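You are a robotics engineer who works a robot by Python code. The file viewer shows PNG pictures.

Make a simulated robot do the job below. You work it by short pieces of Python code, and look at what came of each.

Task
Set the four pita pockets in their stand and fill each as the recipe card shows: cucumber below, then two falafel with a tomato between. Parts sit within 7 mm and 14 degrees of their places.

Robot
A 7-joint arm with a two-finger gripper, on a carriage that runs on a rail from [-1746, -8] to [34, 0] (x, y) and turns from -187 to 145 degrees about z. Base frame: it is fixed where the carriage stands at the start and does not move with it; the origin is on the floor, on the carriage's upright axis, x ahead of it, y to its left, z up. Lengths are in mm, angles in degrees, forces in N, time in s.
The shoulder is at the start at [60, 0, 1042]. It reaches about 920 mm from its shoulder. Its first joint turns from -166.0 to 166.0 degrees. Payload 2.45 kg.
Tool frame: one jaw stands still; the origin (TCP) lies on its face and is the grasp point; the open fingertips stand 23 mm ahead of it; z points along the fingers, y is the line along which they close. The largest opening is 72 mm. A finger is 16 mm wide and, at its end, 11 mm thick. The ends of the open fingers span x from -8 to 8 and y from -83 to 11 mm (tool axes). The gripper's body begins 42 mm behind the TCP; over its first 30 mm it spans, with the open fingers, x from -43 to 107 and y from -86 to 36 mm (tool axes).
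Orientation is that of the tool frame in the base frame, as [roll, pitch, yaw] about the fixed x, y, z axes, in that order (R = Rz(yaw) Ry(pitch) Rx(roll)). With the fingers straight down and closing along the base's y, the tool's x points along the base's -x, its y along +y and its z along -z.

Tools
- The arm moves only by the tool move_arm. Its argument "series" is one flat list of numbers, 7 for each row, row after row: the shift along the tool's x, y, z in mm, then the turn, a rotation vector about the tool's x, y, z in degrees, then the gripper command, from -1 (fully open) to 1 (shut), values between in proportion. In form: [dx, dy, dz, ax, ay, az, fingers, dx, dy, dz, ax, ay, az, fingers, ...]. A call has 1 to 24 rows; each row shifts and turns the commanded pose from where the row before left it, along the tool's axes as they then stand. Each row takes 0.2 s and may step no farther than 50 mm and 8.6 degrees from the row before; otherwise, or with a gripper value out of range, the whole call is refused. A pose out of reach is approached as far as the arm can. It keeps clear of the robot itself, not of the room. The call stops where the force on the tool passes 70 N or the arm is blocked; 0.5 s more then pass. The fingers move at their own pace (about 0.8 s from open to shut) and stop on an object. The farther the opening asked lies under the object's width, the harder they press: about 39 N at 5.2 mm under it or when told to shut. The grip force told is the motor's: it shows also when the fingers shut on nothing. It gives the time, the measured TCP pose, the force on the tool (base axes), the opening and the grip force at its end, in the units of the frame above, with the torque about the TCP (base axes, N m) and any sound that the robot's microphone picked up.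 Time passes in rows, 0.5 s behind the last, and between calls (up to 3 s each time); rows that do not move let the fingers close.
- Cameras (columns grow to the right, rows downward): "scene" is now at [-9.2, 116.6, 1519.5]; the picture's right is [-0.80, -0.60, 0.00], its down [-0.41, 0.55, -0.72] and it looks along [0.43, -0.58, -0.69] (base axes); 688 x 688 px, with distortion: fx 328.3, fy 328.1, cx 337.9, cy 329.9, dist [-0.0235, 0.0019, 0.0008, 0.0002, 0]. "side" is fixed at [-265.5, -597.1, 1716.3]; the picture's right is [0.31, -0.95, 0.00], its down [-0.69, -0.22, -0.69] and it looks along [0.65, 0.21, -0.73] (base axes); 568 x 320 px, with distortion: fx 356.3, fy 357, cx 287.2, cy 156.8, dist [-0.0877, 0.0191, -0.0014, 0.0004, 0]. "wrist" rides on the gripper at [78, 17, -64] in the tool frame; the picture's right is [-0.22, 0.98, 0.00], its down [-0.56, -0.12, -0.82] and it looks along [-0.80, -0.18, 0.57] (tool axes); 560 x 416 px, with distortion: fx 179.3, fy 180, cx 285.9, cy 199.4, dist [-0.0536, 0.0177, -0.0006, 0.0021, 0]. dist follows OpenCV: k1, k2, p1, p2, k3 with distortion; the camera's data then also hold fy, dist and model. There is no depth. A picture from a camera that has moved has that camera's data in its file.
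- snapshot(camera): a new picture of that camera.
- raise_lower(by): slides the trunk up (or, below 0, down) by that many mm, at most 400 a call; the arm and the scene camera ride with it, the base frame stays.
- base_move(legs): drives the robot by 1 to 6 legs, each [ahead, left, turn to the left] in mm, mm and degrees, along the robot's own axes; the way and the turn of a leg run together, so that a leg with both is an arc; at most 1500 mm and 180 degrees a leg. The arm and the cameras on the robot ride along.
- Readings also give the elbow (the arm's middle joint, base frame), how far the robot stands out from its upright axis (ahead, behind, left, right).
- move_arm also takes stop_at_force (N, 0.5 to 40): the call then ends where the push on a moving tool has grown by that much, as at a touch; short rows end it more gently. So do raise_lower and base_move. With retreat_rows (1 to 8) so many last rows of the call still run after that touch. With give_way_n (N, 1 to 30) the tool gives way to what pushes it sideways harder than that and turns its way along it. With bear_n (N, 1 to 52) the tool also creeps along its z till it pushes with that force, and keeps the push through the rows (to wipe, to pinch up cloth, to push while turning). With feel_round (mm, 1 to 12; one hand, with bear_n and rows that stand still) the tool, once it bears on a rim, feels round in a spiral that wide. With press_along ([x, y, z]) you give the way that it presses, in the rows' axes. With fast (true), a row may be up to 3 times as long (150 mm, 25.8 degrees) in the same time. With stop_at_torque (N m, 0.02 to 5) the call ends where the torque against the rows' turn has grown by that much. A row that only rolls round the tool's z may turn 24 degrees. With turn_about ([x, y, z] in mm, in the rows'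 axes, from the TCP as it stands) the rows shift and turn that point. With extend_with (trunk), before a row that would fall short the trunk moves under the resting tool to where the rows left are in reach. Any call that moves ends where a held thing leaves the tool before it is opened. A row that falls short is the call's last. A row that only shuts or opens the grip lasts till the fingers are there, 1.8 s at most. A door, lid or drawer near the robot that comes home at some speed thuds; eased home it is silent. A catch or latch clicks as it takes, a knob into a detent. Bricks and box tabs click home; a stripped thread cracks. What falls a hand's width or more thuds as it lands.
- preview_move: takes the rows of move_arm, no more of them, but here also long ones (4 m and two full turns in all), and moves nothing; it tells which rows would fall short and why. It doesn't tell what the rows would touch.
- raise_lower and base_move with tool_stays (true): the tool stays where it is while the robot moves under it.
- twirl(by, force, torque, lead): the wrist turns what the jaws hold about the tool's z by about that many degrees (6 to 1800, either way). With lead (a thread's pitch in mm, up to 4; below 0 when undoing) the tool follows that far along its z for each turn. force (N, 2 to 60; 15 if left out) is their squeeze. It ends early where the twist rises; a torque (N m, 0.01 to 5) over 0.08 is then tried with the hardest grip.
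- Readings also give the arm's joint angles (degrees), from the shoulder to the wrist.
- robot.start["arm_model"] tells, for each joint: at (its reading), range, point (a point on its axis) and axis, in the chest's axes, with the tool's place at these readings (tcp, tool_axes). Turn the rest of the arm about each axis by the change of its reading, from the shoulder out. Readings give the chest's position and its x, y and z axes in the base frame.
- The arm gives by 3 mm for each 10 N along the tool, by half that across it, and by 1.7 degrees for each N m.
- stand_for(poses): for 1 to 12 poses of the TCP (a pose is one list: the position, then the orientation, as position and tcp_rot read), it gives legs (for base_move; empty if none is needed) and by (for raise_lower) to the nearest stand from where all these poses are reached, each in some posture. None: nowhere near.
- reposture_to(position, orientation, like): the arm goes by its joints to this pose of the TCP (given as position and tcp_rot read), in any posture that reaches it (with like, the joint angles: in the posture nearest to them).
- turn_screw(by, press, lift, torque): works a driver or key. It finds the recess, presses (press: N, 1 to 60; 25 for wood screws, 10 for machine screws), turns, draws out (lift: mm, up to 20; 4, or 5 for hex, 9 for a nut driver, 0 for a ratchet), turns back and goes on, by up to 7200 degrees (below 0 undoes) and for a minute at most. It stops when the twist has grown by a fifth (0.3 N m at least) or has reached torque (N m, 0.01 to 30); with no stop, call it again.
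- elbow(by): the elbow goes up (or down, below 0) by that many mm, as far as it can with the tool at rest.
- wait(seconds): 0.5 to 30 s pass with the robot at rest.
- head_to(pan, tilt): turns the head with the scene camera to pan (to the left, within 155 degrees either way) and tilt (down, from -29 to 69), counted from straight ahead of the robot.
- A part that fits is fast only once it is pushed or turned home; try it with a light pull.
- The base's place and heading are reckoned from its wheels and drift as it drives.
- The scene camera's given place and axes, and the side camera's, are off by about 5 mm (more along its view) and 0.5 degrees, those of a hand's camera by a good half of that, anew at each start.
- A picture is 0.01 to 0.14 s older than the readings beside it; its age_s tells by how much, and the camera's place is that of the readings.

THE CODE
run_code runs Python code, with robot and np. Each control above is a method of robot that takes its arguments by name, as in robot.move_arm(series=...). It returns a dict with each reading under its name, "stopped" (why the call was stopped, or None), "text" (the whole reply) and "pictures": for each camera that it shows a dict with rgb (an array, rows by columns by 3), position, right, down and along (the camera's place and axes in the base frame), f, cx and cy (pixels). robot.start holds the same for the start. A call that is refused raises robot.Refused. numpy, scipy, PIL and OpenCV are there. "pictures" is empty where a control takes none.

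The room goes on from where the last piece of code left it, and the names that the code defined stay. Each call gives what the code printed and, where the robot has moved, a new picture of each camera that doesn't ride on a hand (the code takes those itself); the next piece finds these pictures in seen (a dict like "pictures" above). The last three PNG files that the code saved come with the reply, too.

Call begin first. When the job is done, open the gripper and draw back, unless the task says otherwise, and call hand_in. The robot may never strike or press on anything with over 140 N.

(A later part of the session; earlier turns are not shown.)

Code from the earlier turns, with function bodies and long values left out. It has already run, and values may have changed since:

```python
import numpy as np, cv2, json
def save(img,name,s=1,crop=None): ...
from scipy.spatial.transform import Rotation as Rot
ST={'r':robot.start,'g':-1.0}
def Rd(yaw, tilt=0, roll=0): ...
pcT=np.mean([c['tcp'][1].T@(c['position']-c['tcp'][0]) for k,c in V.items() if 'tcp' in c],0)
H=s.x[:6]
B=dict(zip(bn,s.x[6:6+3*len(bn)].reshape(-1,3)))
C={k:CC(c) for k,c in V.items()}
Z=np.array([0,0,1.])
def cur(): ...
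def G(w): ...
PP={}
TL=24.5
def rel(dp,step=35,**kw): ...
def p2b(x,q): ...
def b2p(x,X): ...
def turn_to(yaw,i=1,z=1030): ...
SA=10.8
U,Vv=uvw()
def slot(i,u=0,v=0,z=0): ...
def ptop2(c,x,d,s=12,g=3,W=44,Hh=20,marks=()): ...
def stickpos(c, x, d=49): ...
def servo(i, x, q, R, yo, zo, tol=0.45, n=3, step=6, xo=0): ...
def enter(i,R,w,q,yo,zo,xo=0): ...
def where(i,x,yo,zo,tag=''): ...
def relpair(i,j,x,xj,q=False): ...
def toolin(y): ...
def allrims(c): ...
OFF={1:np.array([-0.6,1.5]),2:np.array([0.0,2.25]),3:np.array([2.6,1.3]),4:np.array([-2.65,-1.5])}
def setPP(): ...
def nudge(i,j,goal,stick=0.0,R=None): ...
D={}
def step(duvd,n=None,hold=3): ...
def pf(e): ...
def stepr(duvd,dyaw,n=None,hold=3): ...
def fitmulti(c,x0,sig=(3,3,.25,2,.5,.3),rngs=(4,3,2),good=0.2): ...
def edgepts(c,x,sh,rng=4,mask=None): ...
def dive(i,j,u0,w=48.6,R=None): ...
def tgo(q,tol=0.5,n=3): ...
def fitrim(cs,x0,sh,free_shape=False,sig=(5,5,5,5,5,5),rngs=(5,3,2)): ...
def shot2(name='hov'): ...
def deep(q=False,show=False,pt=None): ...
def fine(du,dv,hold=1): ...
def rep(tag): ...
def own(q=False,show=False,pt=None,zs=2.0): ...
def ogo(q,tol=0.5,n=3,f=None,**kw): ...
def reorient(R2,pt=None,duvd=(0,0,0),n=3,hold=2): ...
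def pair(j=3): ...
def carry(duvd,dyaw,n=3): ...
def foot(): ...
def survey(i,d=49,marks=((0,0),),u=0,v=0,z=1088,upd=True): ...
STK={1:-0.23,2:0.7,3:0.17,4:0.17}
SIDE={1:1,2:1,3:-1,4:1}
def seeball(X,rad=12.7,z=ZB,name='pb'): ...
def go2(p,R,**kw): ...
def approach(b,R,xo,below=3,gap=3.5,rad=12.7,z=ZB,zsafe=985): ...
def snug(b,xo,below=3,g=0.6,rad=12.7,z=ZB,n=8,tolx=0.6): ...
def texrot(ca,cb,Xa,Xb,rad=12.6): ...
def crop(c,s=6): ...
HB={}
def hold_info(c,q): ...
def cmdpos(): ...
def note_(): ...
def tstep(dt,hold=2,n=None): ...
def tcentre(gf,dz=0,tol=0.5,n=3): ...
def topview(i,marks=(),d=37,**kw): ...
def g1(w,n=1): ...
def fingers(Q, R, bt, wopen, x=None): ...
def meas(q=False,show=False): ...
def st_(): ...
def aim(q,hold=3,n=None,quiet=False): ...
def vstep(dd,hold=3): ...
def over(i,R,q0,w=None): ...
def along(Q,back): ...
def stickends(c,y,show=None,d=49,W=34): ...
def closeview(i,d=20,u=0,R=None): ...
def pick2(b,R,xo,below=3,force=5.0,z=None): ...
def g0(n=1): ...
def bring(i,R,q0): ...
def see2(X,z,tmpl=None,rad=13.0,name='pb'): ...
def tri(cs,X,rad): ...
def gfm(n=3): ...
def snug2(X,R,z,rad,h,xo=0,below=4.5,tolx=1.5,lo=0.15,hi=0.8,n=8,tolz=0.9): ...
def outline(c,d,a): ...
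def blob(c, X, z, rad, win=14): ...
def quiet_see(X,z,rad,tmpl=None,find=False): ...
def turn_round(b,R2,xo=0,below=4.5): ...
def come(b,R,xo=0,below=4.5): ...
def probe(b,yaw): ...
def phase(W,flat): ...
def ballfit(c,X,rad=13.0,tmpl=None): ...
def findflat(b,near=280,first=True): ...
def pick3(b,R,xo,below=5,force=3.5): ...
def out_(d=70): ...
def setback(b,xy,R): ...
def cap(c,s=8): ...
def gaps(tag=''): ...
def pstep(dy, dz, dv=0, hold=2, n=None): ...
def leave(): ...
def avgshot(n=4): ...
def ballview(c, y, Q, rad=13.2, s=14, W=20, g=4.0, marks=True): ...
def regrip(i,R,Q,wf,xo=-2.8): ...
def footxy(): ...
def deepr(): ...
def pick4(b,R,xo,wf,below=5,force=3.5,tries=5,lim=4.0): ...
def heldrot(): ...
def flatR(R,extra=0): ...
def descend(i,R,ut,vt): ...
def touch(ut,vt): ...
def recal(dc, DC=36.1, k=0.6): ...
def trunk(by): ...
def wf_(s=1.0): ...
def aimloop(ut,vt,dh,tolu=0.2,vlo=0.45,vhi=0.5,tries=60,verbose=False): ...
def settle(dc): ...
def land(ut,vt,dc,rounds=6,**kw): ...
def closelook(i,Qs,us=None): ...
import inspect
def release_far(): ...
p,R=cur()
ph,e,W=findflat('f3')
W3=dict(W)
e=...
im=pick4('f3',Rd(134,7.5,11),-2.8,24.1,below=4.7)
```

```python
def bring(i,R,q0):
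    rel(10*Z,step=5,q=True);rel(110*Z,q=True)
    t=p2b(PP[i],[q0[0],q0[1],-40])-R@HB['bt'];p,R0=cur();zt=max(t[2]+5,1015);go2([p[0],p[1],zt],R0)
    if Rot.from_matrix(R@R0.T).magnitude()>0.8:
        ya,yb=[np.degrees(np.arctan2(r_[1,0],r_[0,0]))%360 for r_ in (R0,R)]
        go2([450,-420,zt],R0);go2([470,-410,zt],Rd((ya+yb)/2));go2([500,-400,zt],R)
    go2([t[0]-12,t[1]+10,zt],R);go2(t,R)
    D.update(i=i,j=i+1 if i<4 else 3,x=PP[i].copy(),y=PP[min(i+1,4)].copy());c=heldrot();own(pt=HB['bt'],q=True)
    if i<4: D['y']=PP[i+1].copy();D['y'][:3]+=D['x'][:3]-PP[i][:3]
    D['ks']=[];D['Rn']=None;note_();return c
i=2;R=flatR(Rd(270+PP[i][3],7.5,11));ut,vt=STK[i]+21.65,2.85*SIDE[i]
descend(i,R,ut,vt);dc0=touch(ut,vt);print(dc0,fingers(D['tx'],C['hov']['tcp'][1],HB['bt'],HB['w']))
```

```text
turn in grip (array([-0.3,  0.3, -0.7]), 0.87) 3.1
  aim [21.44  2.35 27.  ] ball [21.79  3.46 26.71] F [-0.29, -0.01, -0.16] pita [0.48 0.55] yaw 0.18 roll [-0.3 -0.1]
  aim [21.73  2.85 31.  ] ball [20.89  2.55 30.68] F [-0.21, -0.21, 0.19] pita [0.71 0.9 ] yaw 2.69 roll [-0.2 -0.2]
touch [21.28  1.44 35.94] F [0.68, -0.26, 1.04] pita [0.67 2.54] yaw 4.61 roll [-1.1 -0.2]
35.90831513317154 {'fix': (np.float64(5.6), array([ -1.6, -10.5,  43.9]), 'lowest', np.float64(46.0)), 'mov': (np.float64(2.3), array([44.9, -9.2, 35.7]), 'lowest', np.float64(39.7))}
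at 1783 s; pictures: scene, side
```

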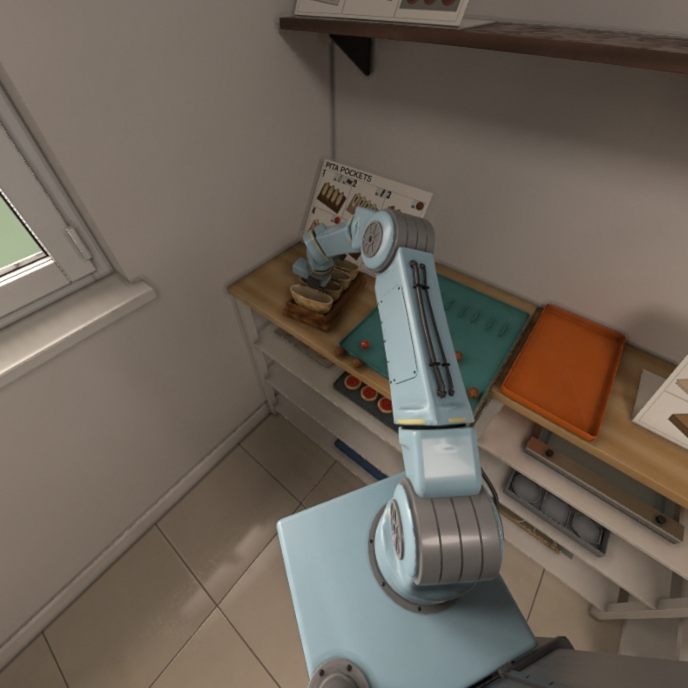

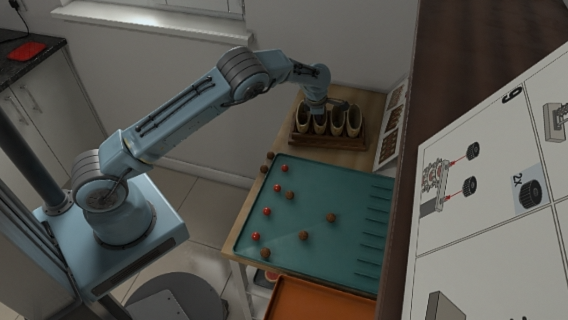

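```python
trunk(3);meas()
step([0,-1.5,0]);meas()
step([0,-1.0,0]);meas(show=True)
print(fingers(D['tx'],C['hov']['tcp'][1],HB['bt'],HB['w'],x=D['x']))
```

```text
ball [21.06  2.03 34.22] F [0, 0, 0] pita [0.92 1.69] yaw 5.67 roll [-0.4 -0.1]
  ball [20.48  0.78 33.91] F [-0.07, -0.12, -0.12] pita [0.87 1.69] yaw 5.58 roll [-0.3 -0.2]
  ball [20.89 -0.   33.02] F [0.26, -0.05, -0.2] pita [0.93 1.62] yaw 5.57 roll [-0.4 -0.2]
{'fix': (np.float64(6.5), array([  7.8, -10.4,  39.1]), 'lowest', np.float64(43.1)), 'mov': (np.float64(0.4), array([ 43.3, -12.9,  32.8]), 'lowest', np.float64(36.7))}
at 1785 s; pictures: scene, side, w.png
```

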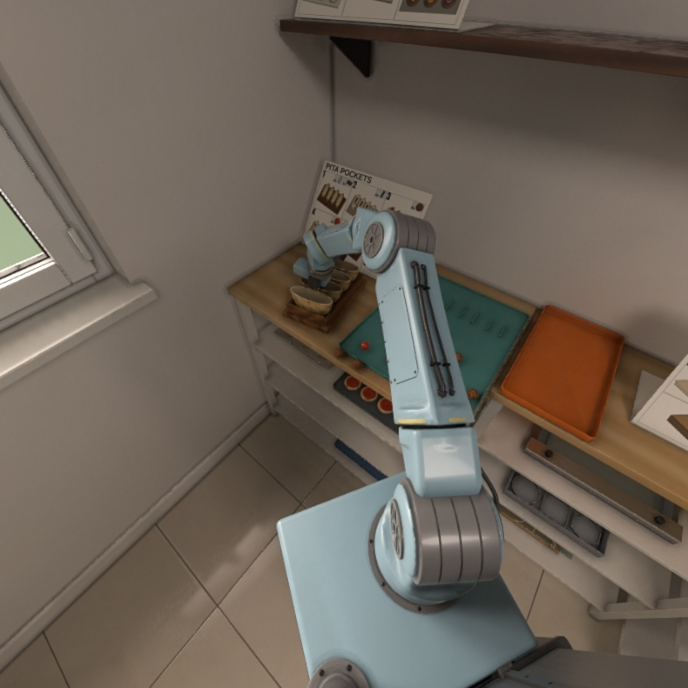

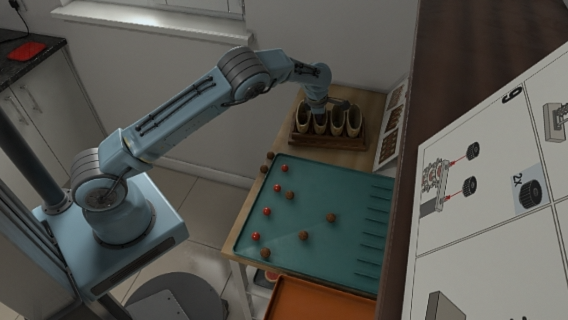

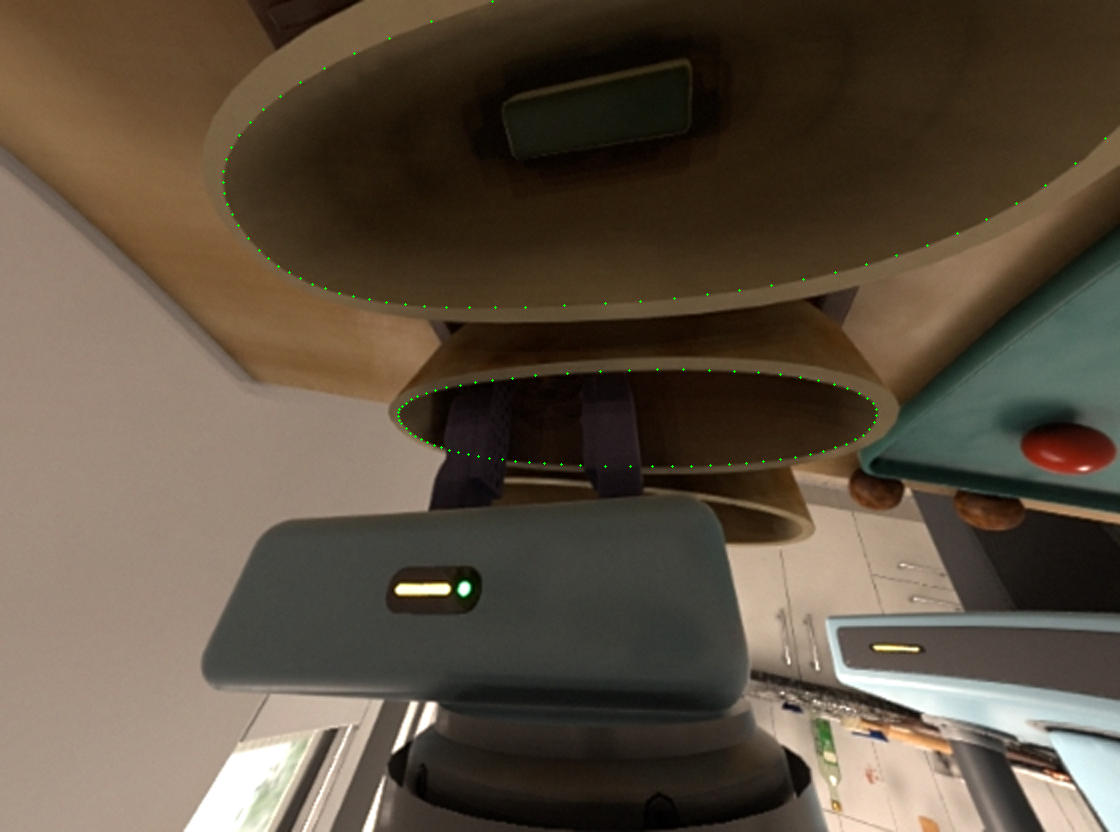

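```python
step([-4,0,-1]);meas()
for k in range(14):
    yw=D['x'][3]-D['y'][3]+PP[D['j']][3]-SA
    if yw<0.6:break
    step([0,-1.0 if yw>1.8 else -0.6,0]);meas()
```

```text
ball [16.34 -0.14 33.25] F [0.19, -0.4, -0.21] pita [1.12 1.66] yaw 5.68 roll [-0.2 -0.1]
  ball [16.42 -0.02 33.31] F [0.04, 0.01, 0.06] pita [1.15 1.65] yaw 5.67 roll [-0.2 -0.1]
  ball [17.18 -1.75 33.33] F [0.34, -0.03, 0.02] pita [1.16 1.75] yaw 5.22 roll [-0.1 -0.1]
  ball [16.77 -1.83 33.32] F [0.17, -0.16, -0.2] pita [1.47 1.54] yaw 3.83 roll [-0.3 -0. ]
  ball [15.53 -2.67 34.22] F [0.05, -0.24, -0.21] pita [1.74 1.46] yaw 3.16 roll [-0.4  0. ]
  ball [14.83 -3.59 33.26] F [0.48, 0.05, 0.03] pita [1.98 1.24] yaw 2.43 roll [-0.3  0.1]
  ball [15.09 -3.97 33.26] F [-0.34, -0.04, 0.01] pita [2.37 1.17] yaw 0.88 roll [-0.3 -0. ]
  ball [15.34 -3.83 33.35] F [0.24, 0.02, -0.17] pita [2.62 0.36] yaw 0.23 roll [0.2 0. ]
at 1793 s; pictures: scene, side
```

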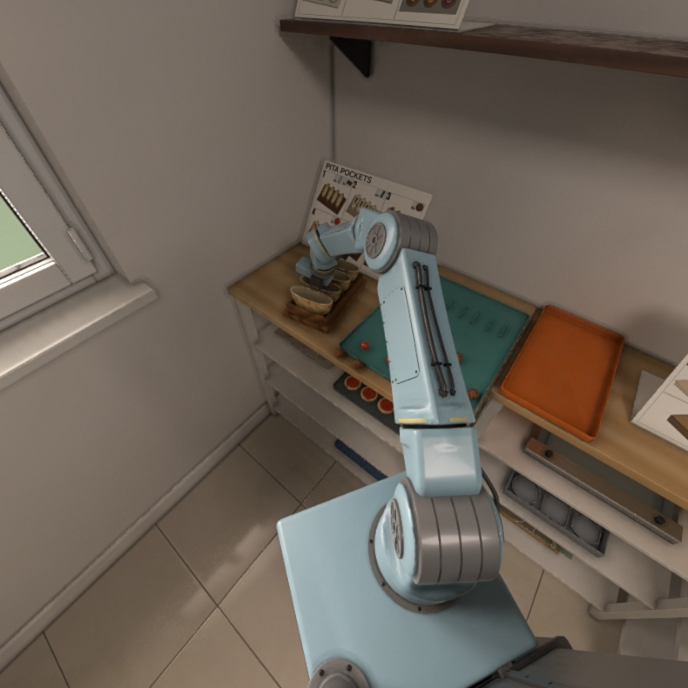

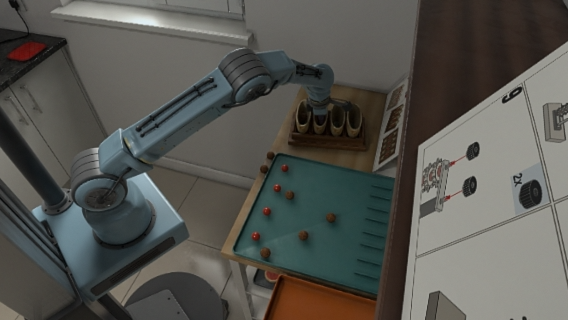

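```python
step([0,3,0]);meas()
step([-15,0.8,0],n=5);meas()
v0=D['off'][1];r0=D['x'][4]-D['y'][4]
for k in range(12):
    step([0,0.8,0]);meas()
    if D['off'][1]-v0>0.35 or D['tx'][1]>5.2:break
```

```text
ball [13.98 -1.8  33.62] F [0.11, 0.17, 0.51] pita [2.62 0.98] yaw 0.02 roll [-0.3 -0. ]
  ball [-0.38 -1.3  33.01] F [0.1, -0.23, -0.09] pita [2.56 0.99] yaw 0.05 roll [-0.5 -0. ]
  ball [-0.34 -1.26 33.13] F [-0.23, -0.11, -0.25] pita [2.52 0.96] yaw 0.06 roll [-0.4 -0.1]
  ball [ 0.2   0.95 32.27] F [0.04, -0.47, 0.04] pita [2.57 0.95] yaw 0.18 roll [-0.2 -0. ]
  ball [-0.28  1.63 32.28] F [0.06, -0.09, 0.22] pita [2.57 1.  ] yaw 0.09 roll [-0.2 -0. ]
  ball [ 0.18  3.05 32.26] F [0.33, -0.01, -0.27] pita [2.57 1.02] yaw 0.06 roll [-0.2 -0.1]
  ball [ 0.18  3.09 32.3 ] F [-0.21, 0.02, 0.08] pita [2.53 0.99] yaw 0.03 roll [-0.2 -0.1]
  ball [ 0.64  3.71 32.33] F [-0.16, -0.11, 0.12] pita [2.38 1.64] yaw -0.45 roll [-0.6 -0.2]
at 1801 s; pictures: scene, side
```

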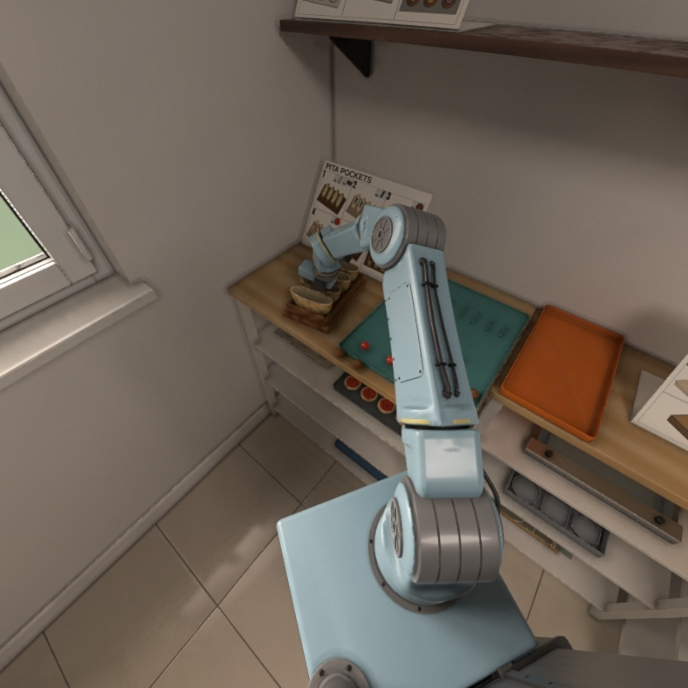

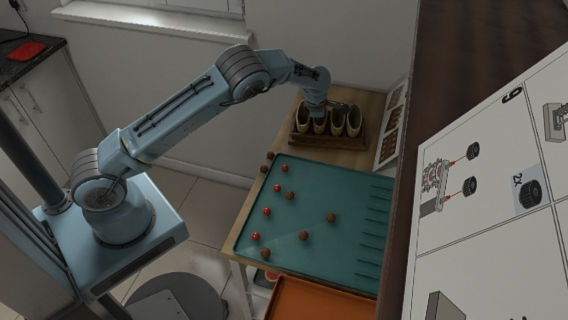

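```python
step([0,-2.2,-2]);meas()
step([-20,0,-3],n=6);meas()
u0=D['off'][0]
for k in range(16):
    f=fingers(D['tx'],C['hov']['tcp'][1],HB['bt'],HB['w'],x=D['x'])['fix']
    if D['off'][0]<1.0:break
    step([-(2.0 if f[0]>1.5 else 0.9),0,0]);print(f[:2],end='');meas()
    if abs(D['x'][3]-D['y'][3]+PP[3][3]-SA)>1.6:break
```

```text
ball [ 0.14  2.83 30.07] F [-0.13, -0.05, -0.07] pita [2.48 1.14] yaw -0.25 roll [-0.2 -0.1]
  ball [-19.74   1.88  27.04] F [0.19, 0.02, 0.29] pita [2.67 1.06] yaw -0.19 roll [-0.4  0. ]
(np.float64(2.5), array([-42.5, -10.1,  35. ]))  ball [-22.29   1.38  28.04] F [0.4, -0.27, 0.13] pita [2.6  1.17] yaw -0.29 roll [-0.1 -0. ]
(np.float64(0.9), array([-45.1, -10.7,  36. ]))  ball [-23.57   1.62  28.11] F [-0.09, 0.18, -0.31] pita [2.55 1.16] yaw -0.69 roll [-0.2  0. ]
(np.float64(0.5), array([-46.3, -10.6,  36.1]))  ball [-23.83   2.17  28.1 ] F [-0.35, -0.06, 0.01] pita [2.32 1.06] yaw -1.76 roll [-0.2 -0. ]
at 1807 s; pictures: scene, side
```

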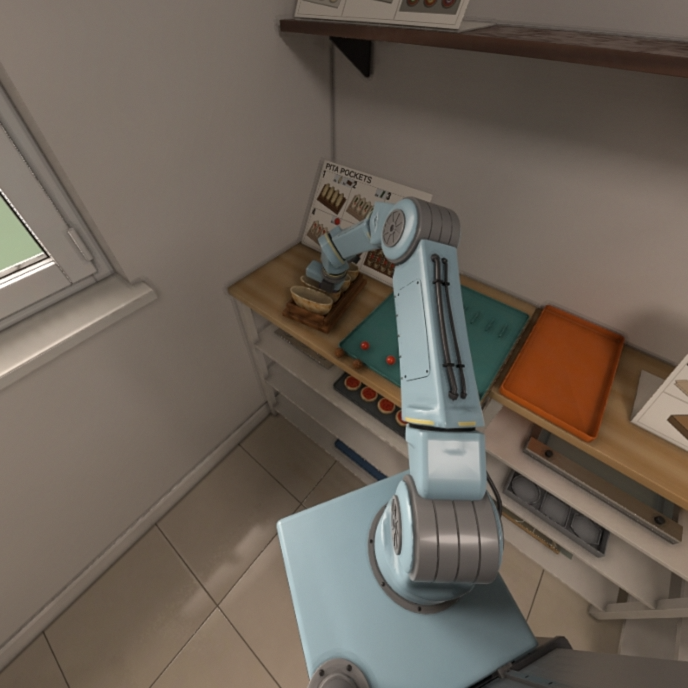

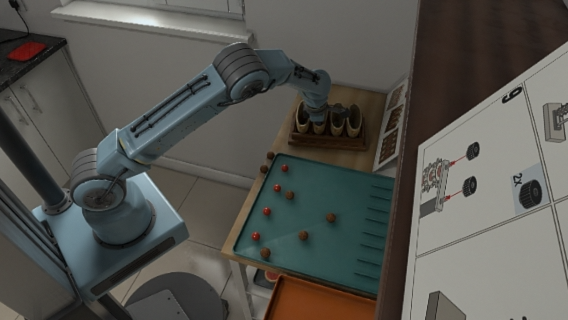

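```python
def yw_(): return D['x'][3]-D['y'][3]+PP[D['j']][3]-SA
for k in range(16):
    if D['off'][0]<1.0 and abs(yw_())<0.8:break
    y=yw_();step([-0.7 if D['off'][0]>0.9 else 0,np.clip(0.5*y,-0.9,0.9),0]);meas()
    if abs(yw_())>3:break
```

```text
ball [-24.21   0.67  27.13] F [-0.03, 0.14, -0.23] pita [2.29 1.15] yaw -1.74 roll [-0.2  0. ]
  ball [-25.27   0.44  27.27] F [0.17, 0.37, 0.02] pita [2.09 1.06] yaw -0.81 roll [-0.2  0. ]
  ball [-25.26   0.33  27.2 ] F [0.3, 0.28, -0.05] pita [2.11 1.19] yaw -0.72 roll [-0.2  0. ]
  ball [-25.23   0.45  27.31] F [0.03, -0.19, -0.06] pita [2.05 1.04] yaw -0.82 roll [-0.3  0. ]
  ball [-25.15   0.    27.44] F [-0.08, -0.08, 0.0] pita [1.52 1.04] yaw 1.13 roll [-0.2  0. ]
  ball [-25.53  -0.26  27.56] F [-0.12, -0.08, -0.03] pita [0.53 1.6 ] yaw 0.87 roll [-0.7 -0.5]
  ball [-25.53   0.13  26.39] F [-0.18, 0.05, -0.16] pita [0.63 0.87] yaw 0.21 roll [-0.3 -0. ]
at 1813 s; pictures: scene, side
```

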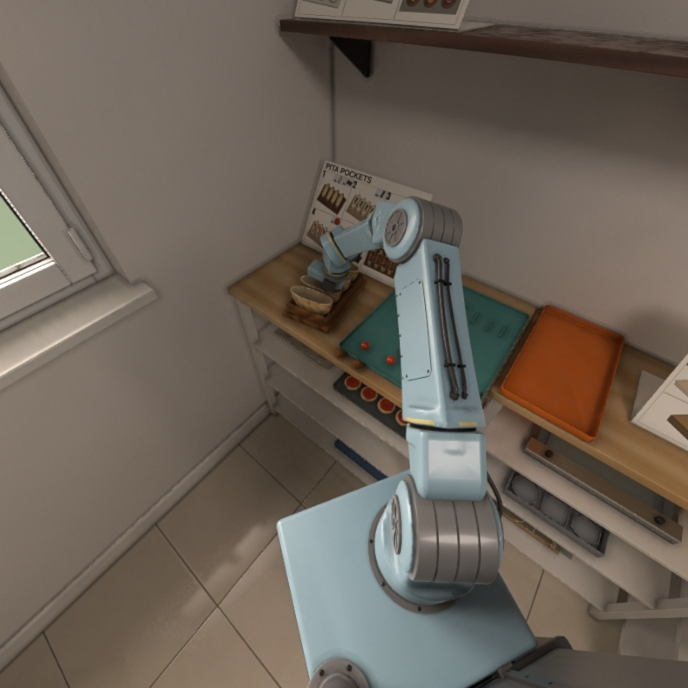

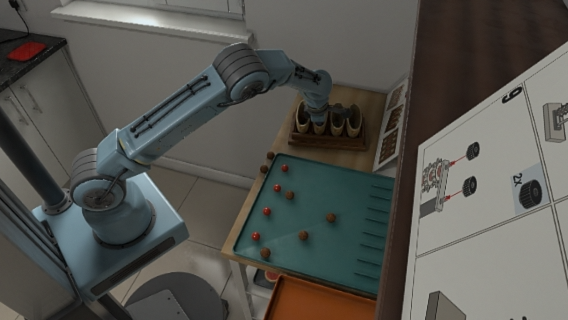

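```python
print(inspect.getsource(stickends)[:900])
step([12,0.5,-3],n=4);meas();step([8,0,-25],n=6,hold=1);meas();leave()
c=heldrot();print(OFF[2],PP[2][3]-SA,ST['r']['trunk travel left (down, up)'])
def camover(i,u=0,dv=0,lift=30):
    p,R=cur();cam=R@(pcT+H[:3]);t=p2b(PP[i],[u,dv,0])-cam;t[2]=p2b(PP[i],[0,0,-lift])[2]-(R@[0,-13,TL-5])[2]
    go2([p[0],p[1],max(p[2],t[2])],R);go2([t[0],t[1],max(p[2],t[2])],R);go2(t,R);c=avgshot(3);y,e,m=fitmulti(c,PP[i],sig=(4,4,2,2,.3,.3),rngs=(14,6,3,2));print('fit',round(e,2),m,b2p(y,c['position']).round(1));return c,y
c,y=camover(2);print(stickends(c,y)[0],stickpos(c,y));save(ptop2(c,y,49,marks=[(0.45,0)]),'a.png')
```

```text
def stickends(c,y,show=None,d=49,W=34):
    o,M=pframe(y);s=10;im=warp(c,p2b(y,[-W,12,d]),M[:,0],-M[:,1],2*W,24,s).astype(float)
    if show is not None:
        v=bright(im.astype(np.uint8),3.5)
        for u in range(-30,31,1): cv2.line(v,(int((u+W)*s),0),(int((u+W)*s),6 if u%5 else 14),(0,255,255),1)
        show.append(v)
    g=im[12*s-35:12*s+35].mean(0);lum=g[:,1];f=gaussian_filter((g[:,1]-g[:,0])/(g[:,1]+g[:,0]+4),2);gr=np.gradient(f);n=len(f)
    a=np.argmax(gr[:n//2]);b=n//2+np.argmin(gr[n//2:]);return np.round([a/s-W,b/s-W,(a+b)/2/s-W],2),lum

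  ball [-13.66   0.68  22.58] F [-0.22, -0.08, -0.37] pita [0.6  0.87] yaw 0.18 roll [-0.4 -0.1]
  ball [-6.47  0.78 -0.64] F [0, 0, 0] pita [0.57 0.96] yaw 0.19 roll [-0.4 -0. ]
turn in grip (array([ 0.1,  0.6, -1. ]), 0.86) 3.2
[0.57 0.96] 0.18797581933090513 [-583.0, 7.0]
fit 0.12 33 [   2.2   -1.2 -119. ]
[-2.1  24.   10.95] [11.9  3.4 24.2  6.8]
at 1820 s; pictures: scene, side, a.png
```

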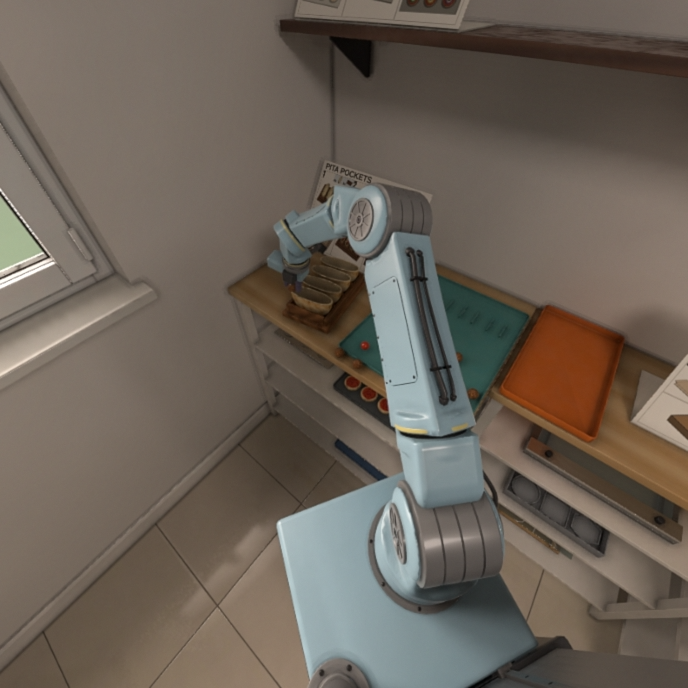

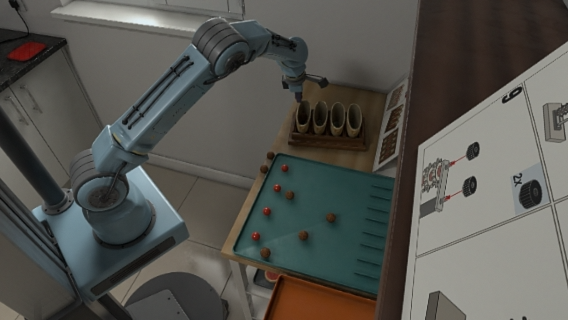

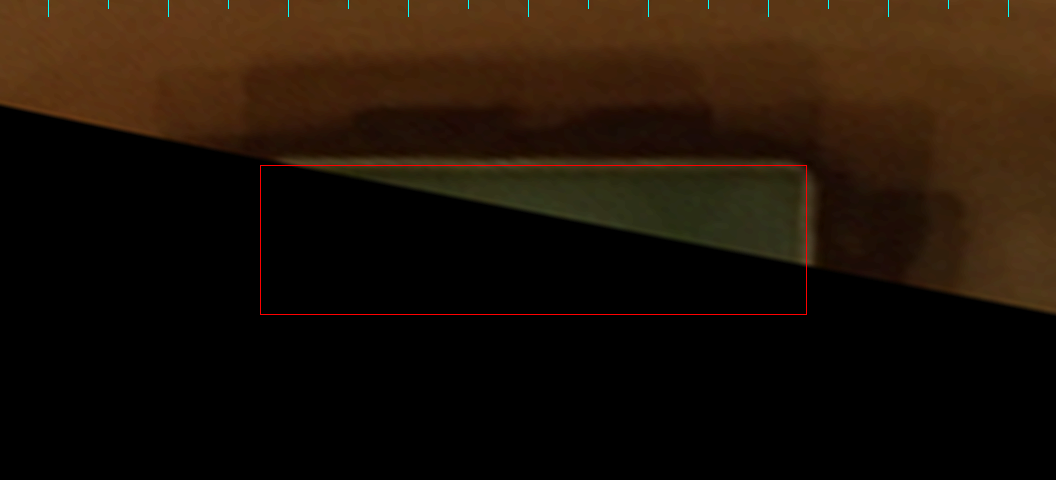

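```python
ims=[]
for u,dv in ((0,-20),(15,-16)):
    c,y=camover(2,u=u,dv=dv,lift=24);print(stickends(c,y)[0],stickpos(c,y));ims.append(ptop2(c,y,49,marks=[(0.45,0)]))
save(np.vstack(ims),'a.png')
```

```text
fit 0.15 55 [  -0.9  -21.1 -113.2]
[-22.4   24.1    0.85] [ 0.9 -0.4 46.2 14. ]
fit 0.13 44 [  15.1  -16.4 -113.9]
[-22.2   24.1    0.95] [ 0.9 -0.1 45.8 13.8]
at 1825 s; pictures: scene, side, a.png
```

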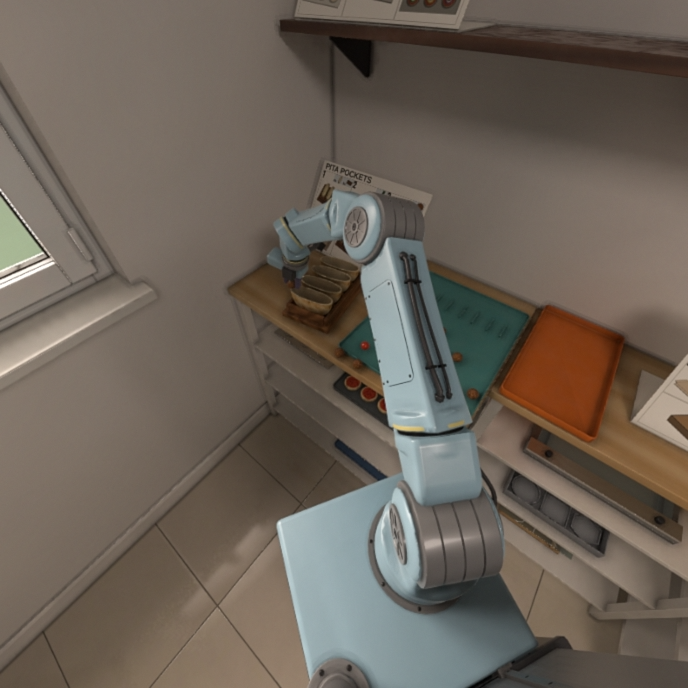

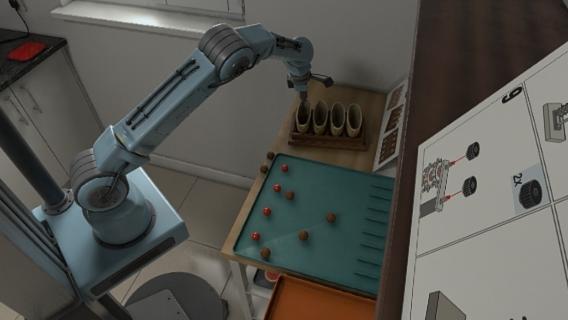

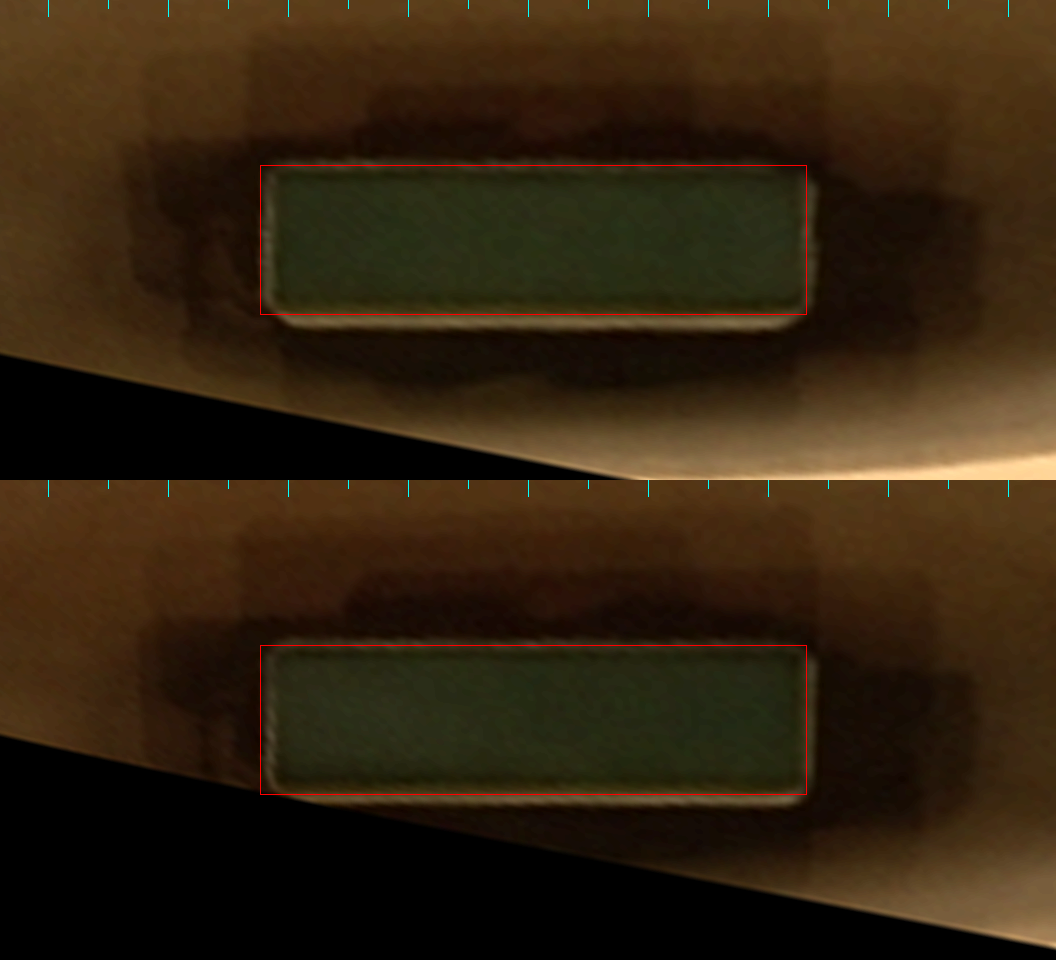

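```python
ims=[]
for i_ in (1,3,4):
    c,y=camover(i_,u=5,dv=-14 if i_==1 else -18,lift=24);print(i_,stickends(c,y)[0],stickpos(c,y));ims.append(ptop2(c,y,49,marks=[(STK[i_],0)]) if i_>1 else ptop2(c,y,36.3,marks=[(20.5,2,13.2)]))
save(np.vstack(ims),'a.png')
```

```text
fit 0.12 45 [   5.5  -13.3 -113.5]
1 [-23.9   6.3  -8.8] [-8.6  0.3 30.4 13.8]
fit 0.1 49 [   4.9  -17.5 -113.7]
3 [-23.    23.5    0.25] [ 0.2 -0.2 46.  14. ]
fit 0.1 49 [   6.   -17.9 -114.1]
4 [-23.   23.6   0.3] [ 0.2 -0.3 46.4 13.8]
at 1831 s; pictures: scene, side, a.png
```

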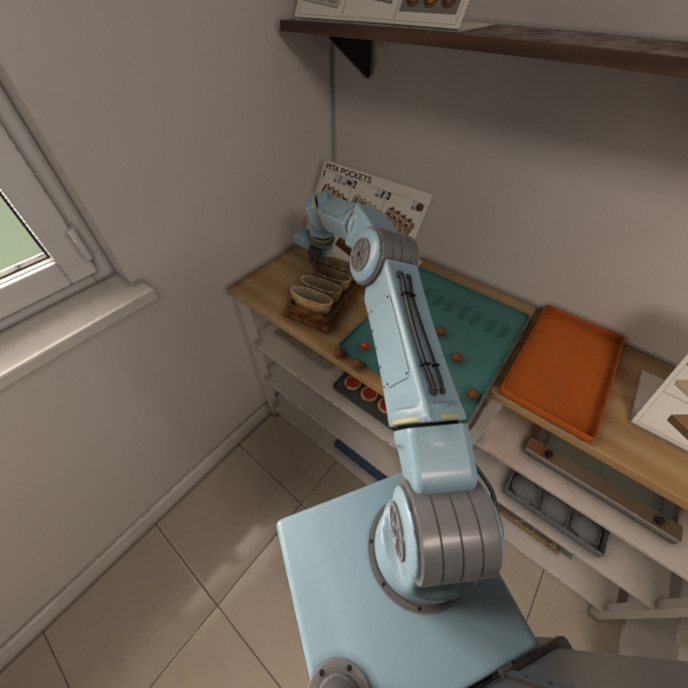

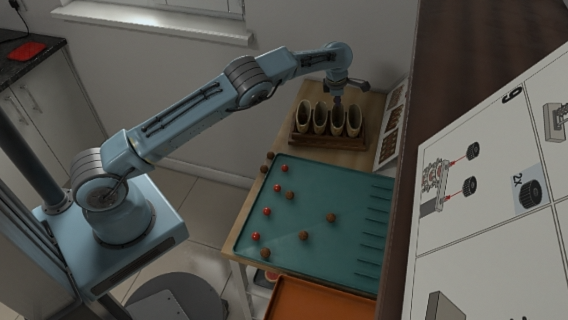

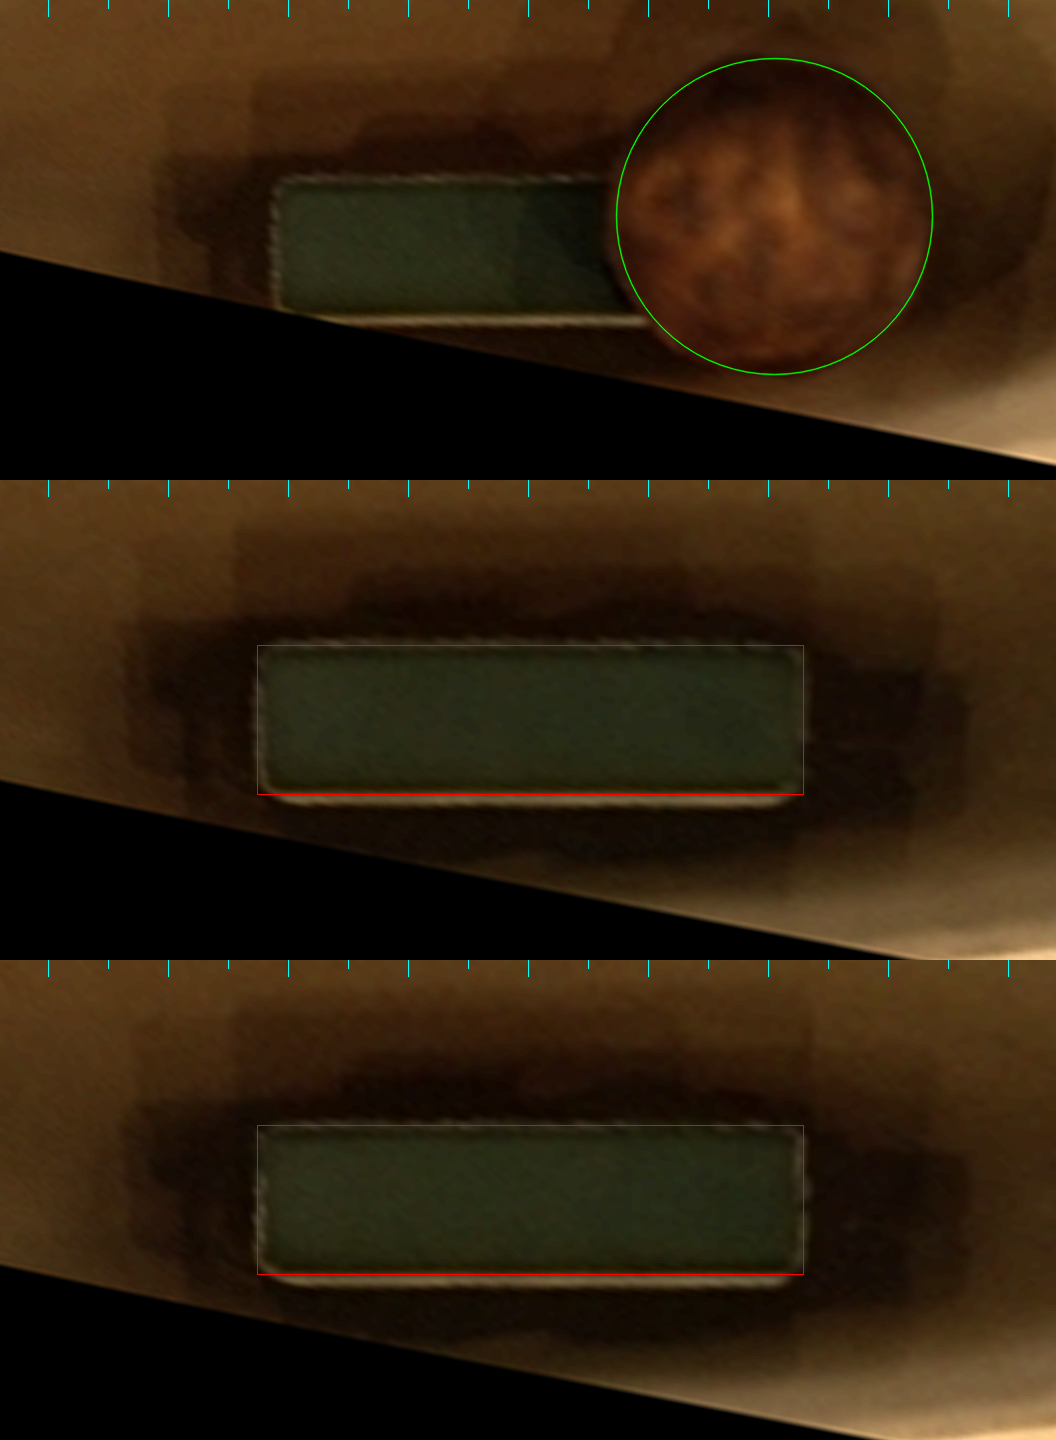

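```python
STK.update({1:-0.75,2:0.8,3:0.2,4:0.22})
def bring(i,R,q0):
    if cur()[0][2]<950: rel(10*Z,step=5,q=True);rel(110*Z,q=True)
    t=p2b(PP[i],[q0[0],q0[1],-40])-R@HB['bt'];p,R0=cur();zt=max(t[2]+5,1015);go2([p[0],p[1],zt],R0)
    if Rot.from_matrix(R@R0.T).magnitude()>0.8:
        ya,yb=[np.degrees(np.arctan2(r_[1,0],r_[0,0]))%360 for r_ in (R0,R)]
        go2([450,-420,zt],R0);go2([470,-410,zt],Rd((ya+yb)/2));go2([500,-400,zt],R)
    go2([t[0]-12,t[1]+10,zt],R);go2(t,R)
    D.update(i=i,j=i+1 if i<4 else 3,x=PP[i].copy(),y=PP[min(i+1,4)].copy());c=heldrot();own(pt=HB['bt'],q=True)
    if i<4: D['y']=PP[i+1].copy();D['y'][:3]+=D['x'][:3]-PP[i][:3]
    D['ks']=[];D['Rn']=None;note_();return c
i=2;R=flatR(Rd(270+PP[i][3],7.5,11));ut,vt=STK[i]+21.55,1.1
descend(i,R,ut,vt);print(ST['r']['trunk travel left (down, up)'])
land(ut,vt,36.0)
```

```text
turn in grip (array([ 0.1,  0.1, -0.7]), 0.87) 2.7
  aim [21.69  0.6  27.  ] ball [20.88  0.79 27.28] F [-0.2, 0.05, -0.05] pita [0.4  0.94] yaw 0.15 roll [-0.4 -0.1]
  aim [21.98  1.1  31.  ] ball [20.86  0.82 31.73] F [0.11, -0.04, 0.2] pita [0.43 0.95] yaw 0.19 roll [-0.1 -0.1]
[-583.0, 7.0]
down after 23 [22.23  0.78 35.86] F [0.19, -0.3, 0.67] pita [0.23 0.98] yaw 0.02 roll [-0.2 -0.1]
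at 1861 s; pictures: scene, side
```

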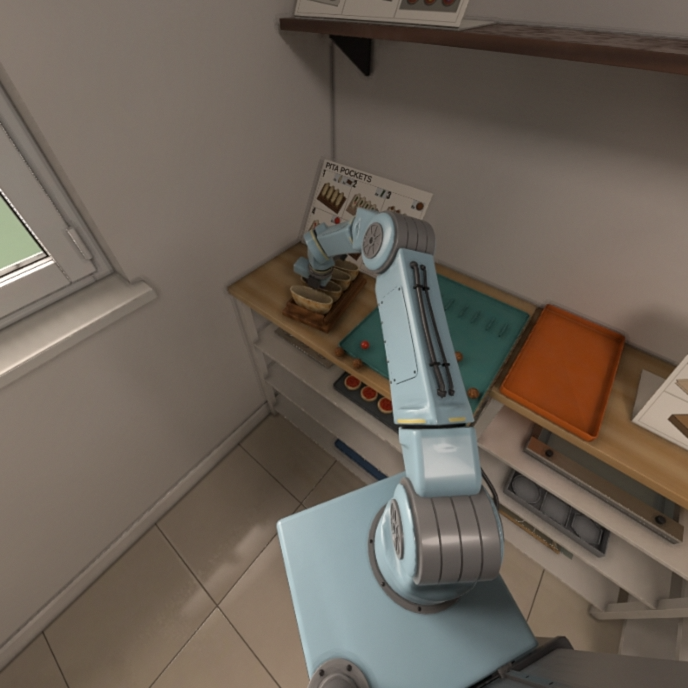

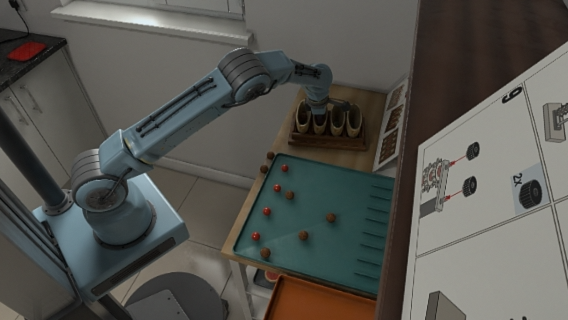

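```python
land(ut,1.45,35.85,vlo=0.25,vhi=0.35)
```

```text
down after 3 [22.45  1.7  35.99] F [0.36, -0.12, 1.92] pita [0.23 0.94] yaw 0.08 roll [-0.2 -0.2]
at 1866 s; pictures: scene, side
```

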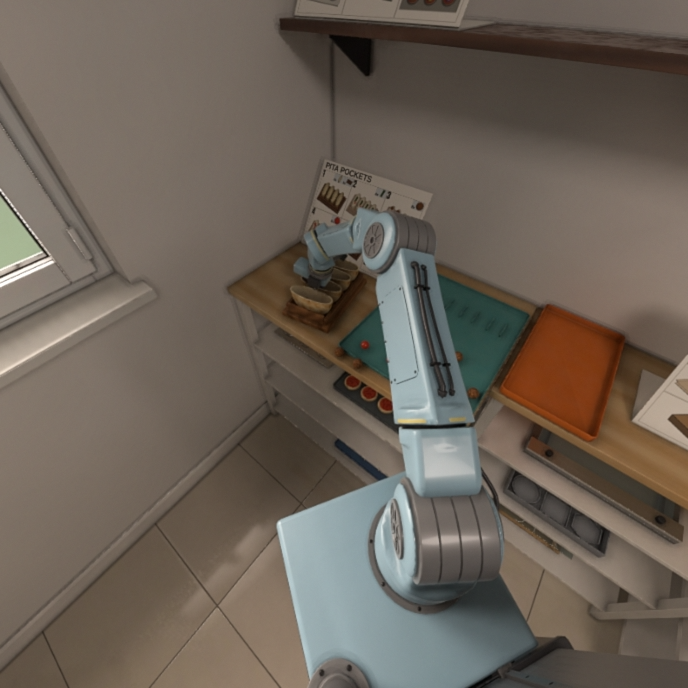

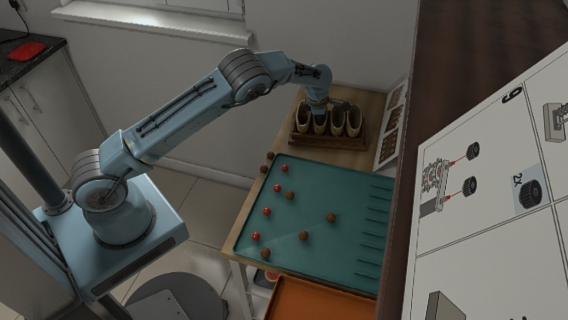

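```python
release_far()
c,y=camover(2,u=15,dv=-14,lift=24);print(stickends(c,y)[0]);save(ptop2(c,y,36.3,marks=[(22.2,1.7,13.2)]),'a.png')
```

```text
open gap fixed 0.67 moving 3.33  x 0.20 z -0.18 F [-0.25, 0.12, 0.32] pita [0.73 1.01] yaw 0.10 roll [-0.2 -0.2]
  away gap fixed 2.36 moving 1.64  x 0.07 z 0.01 F [0.2, -0.38, -0.04] pita [0.72 1.05] yaw 0.17 roll [-0.  -0.2]
  up gap fixed 4.68 moving 2.62  x -0.44 z 3.58 F [0.15, 0.0, 0.32] pita [2.29 1.13] yaw 0.07 roll [-0.  -0.2]
  up gap fixed 4.88 moving 2.42  x -2.47 z 15.47 F [0, 0, 0] pita [2.37 1.06] yaw 0.12 roll [-0.1 -0.2]
  up gap fixed 3.92 moving 3.38  x -4.36 z 40.48 F [0, 0, 0] pita [2.33 1.06] yaw 0.08 roll [-0.4 -0.4]
fit 0.11 40 [  13.9  -13.1 -112. ]
[-24.2  17.8  -3.2]
at 1876 s; pictures: scene, side, a.png
```

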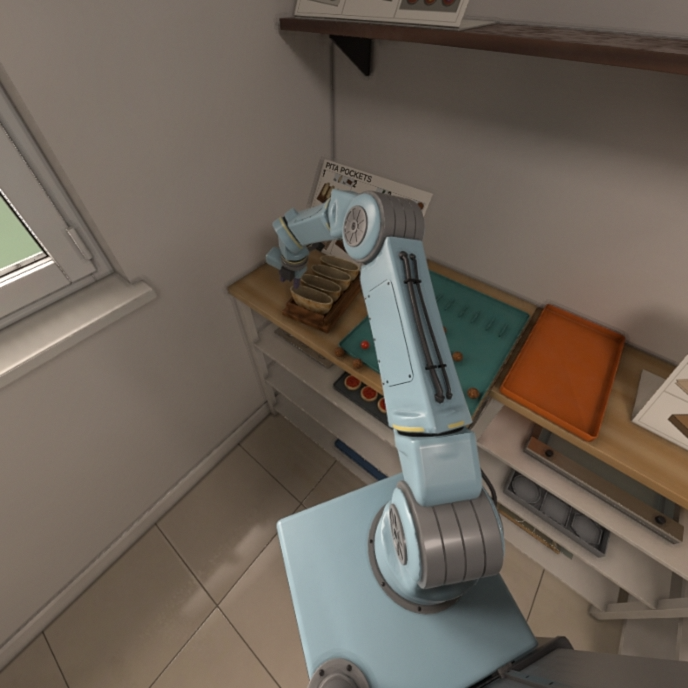

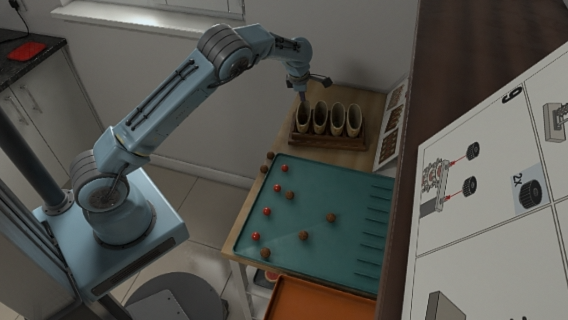

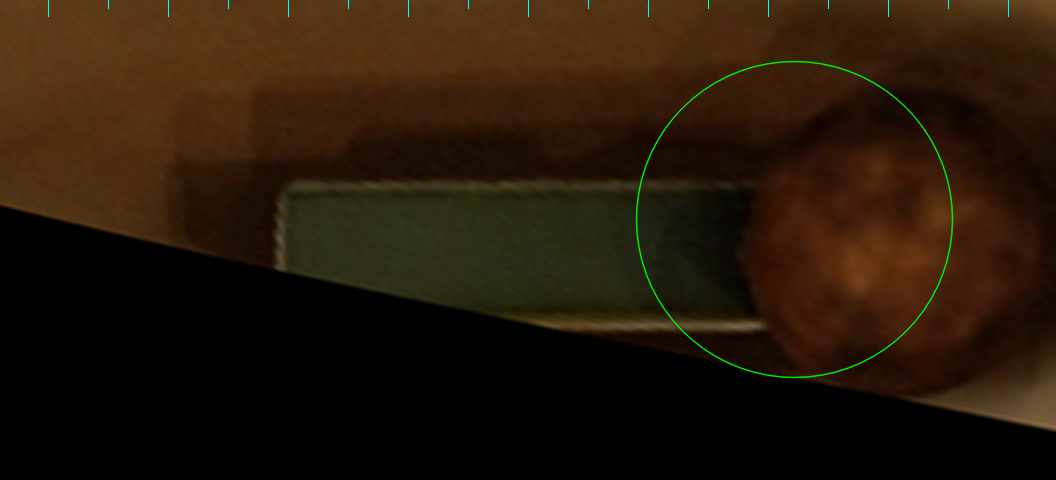

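```python
import linecache
for a in (1,2,3):
  for dv in (-62,-72):
    c,y=camover(a,u=0,dv=dv,lift=30)
    y2,e,m=fitmulti(c,PP[a+1],sig=(4,4,2,2,.3,.3),rngs=(14,6,3,2));d=(y[:3]-slot(a))-(y2[:3]-slot(a+1));print(a,'rel',np.round([d@U,d@Vv,d[2]],2),'OFF diff',(OFF[a]-OFF[a+1]).round(2),round(e,2),m,y[3:].round(2),y2[3:].round(2))
```

```text
fit 0.13 72 [   1.1  -62.9 -118.2]
1 rel [-2.78 -0.53 -0.01] OFF diff [-2.69 -0.38] 0.12 40 [11.11 -0.27  0.02] [11.07  0.01 -0.01]
fit 0.13 69 [   0.7  -72.4 -118.5]
1 rel [-2.87 -0.55  0.08] OFF diff [-2.69 -0.38] 0.12 49 [11.14 -0.4   0.01] [11.07  0.02 -0.  ]
fit 0.13 72 [   1.3  -61.4 -118.5]
2 rel [ 2.75  2.11 -0.17] OFF diff [2.53 2.16] 0.12 34 [10.98 -0.29  0.02] [10.85 -0.   -0.  ]
fit 0.14 69 [   1.3  -71.3 -117.1]
2 rel [2.77 2.07 0.06] OFF diff [2.53 2.16] 0.11 44 [11.03 -0.14  0.  ] [10.78  0.01 -0.01]
fit 0.14 72 [  -0.2  -62.2 -116.6]
3 rel [ 0.06 -1.36 -0.05] OFF diff [-0.1 -1.3] 0.1 40 [10.76 -0.07  0.01] [10.93 -0.   -0.  ]
fit 0.16 69 [   1.8  -71.4 -118. ]
3 rel [ 0.   -1.38  0.05] OFF diff [-0.1 -1.3] 0.13 48 [10.8  -0.18  0.01] [10.94  0.03 -0.01]
at 1887 s; pictures: scene, side
```

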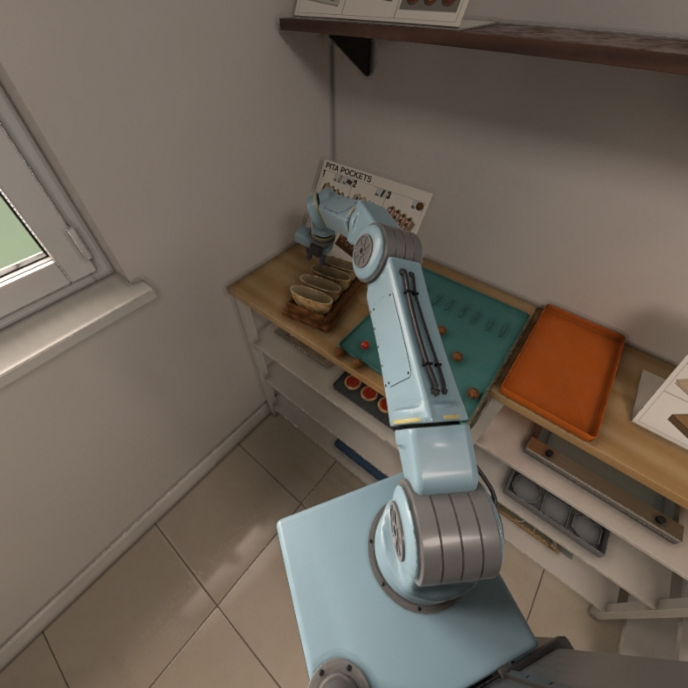

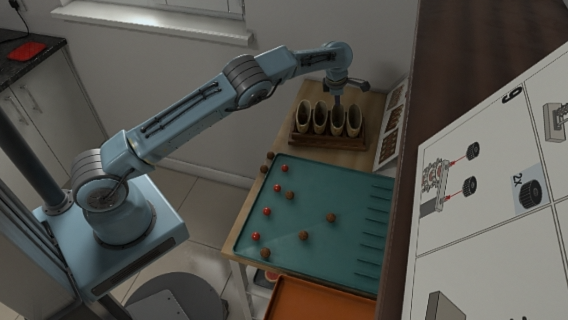

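```python
c,y=camover(2,u=25,dv=-20,lift=24);print(stickends(c,y)[0]);save(ptop2(c,y,43.3,marks=[(31.0,0,13.2)],W=50),'a.png')
```

```text
fit 0.14 42 [  24.   -20.1 -113.1]
[-24.1  17.1  -3.5]
at 1889 s; pictures: scene, side, a.png
```

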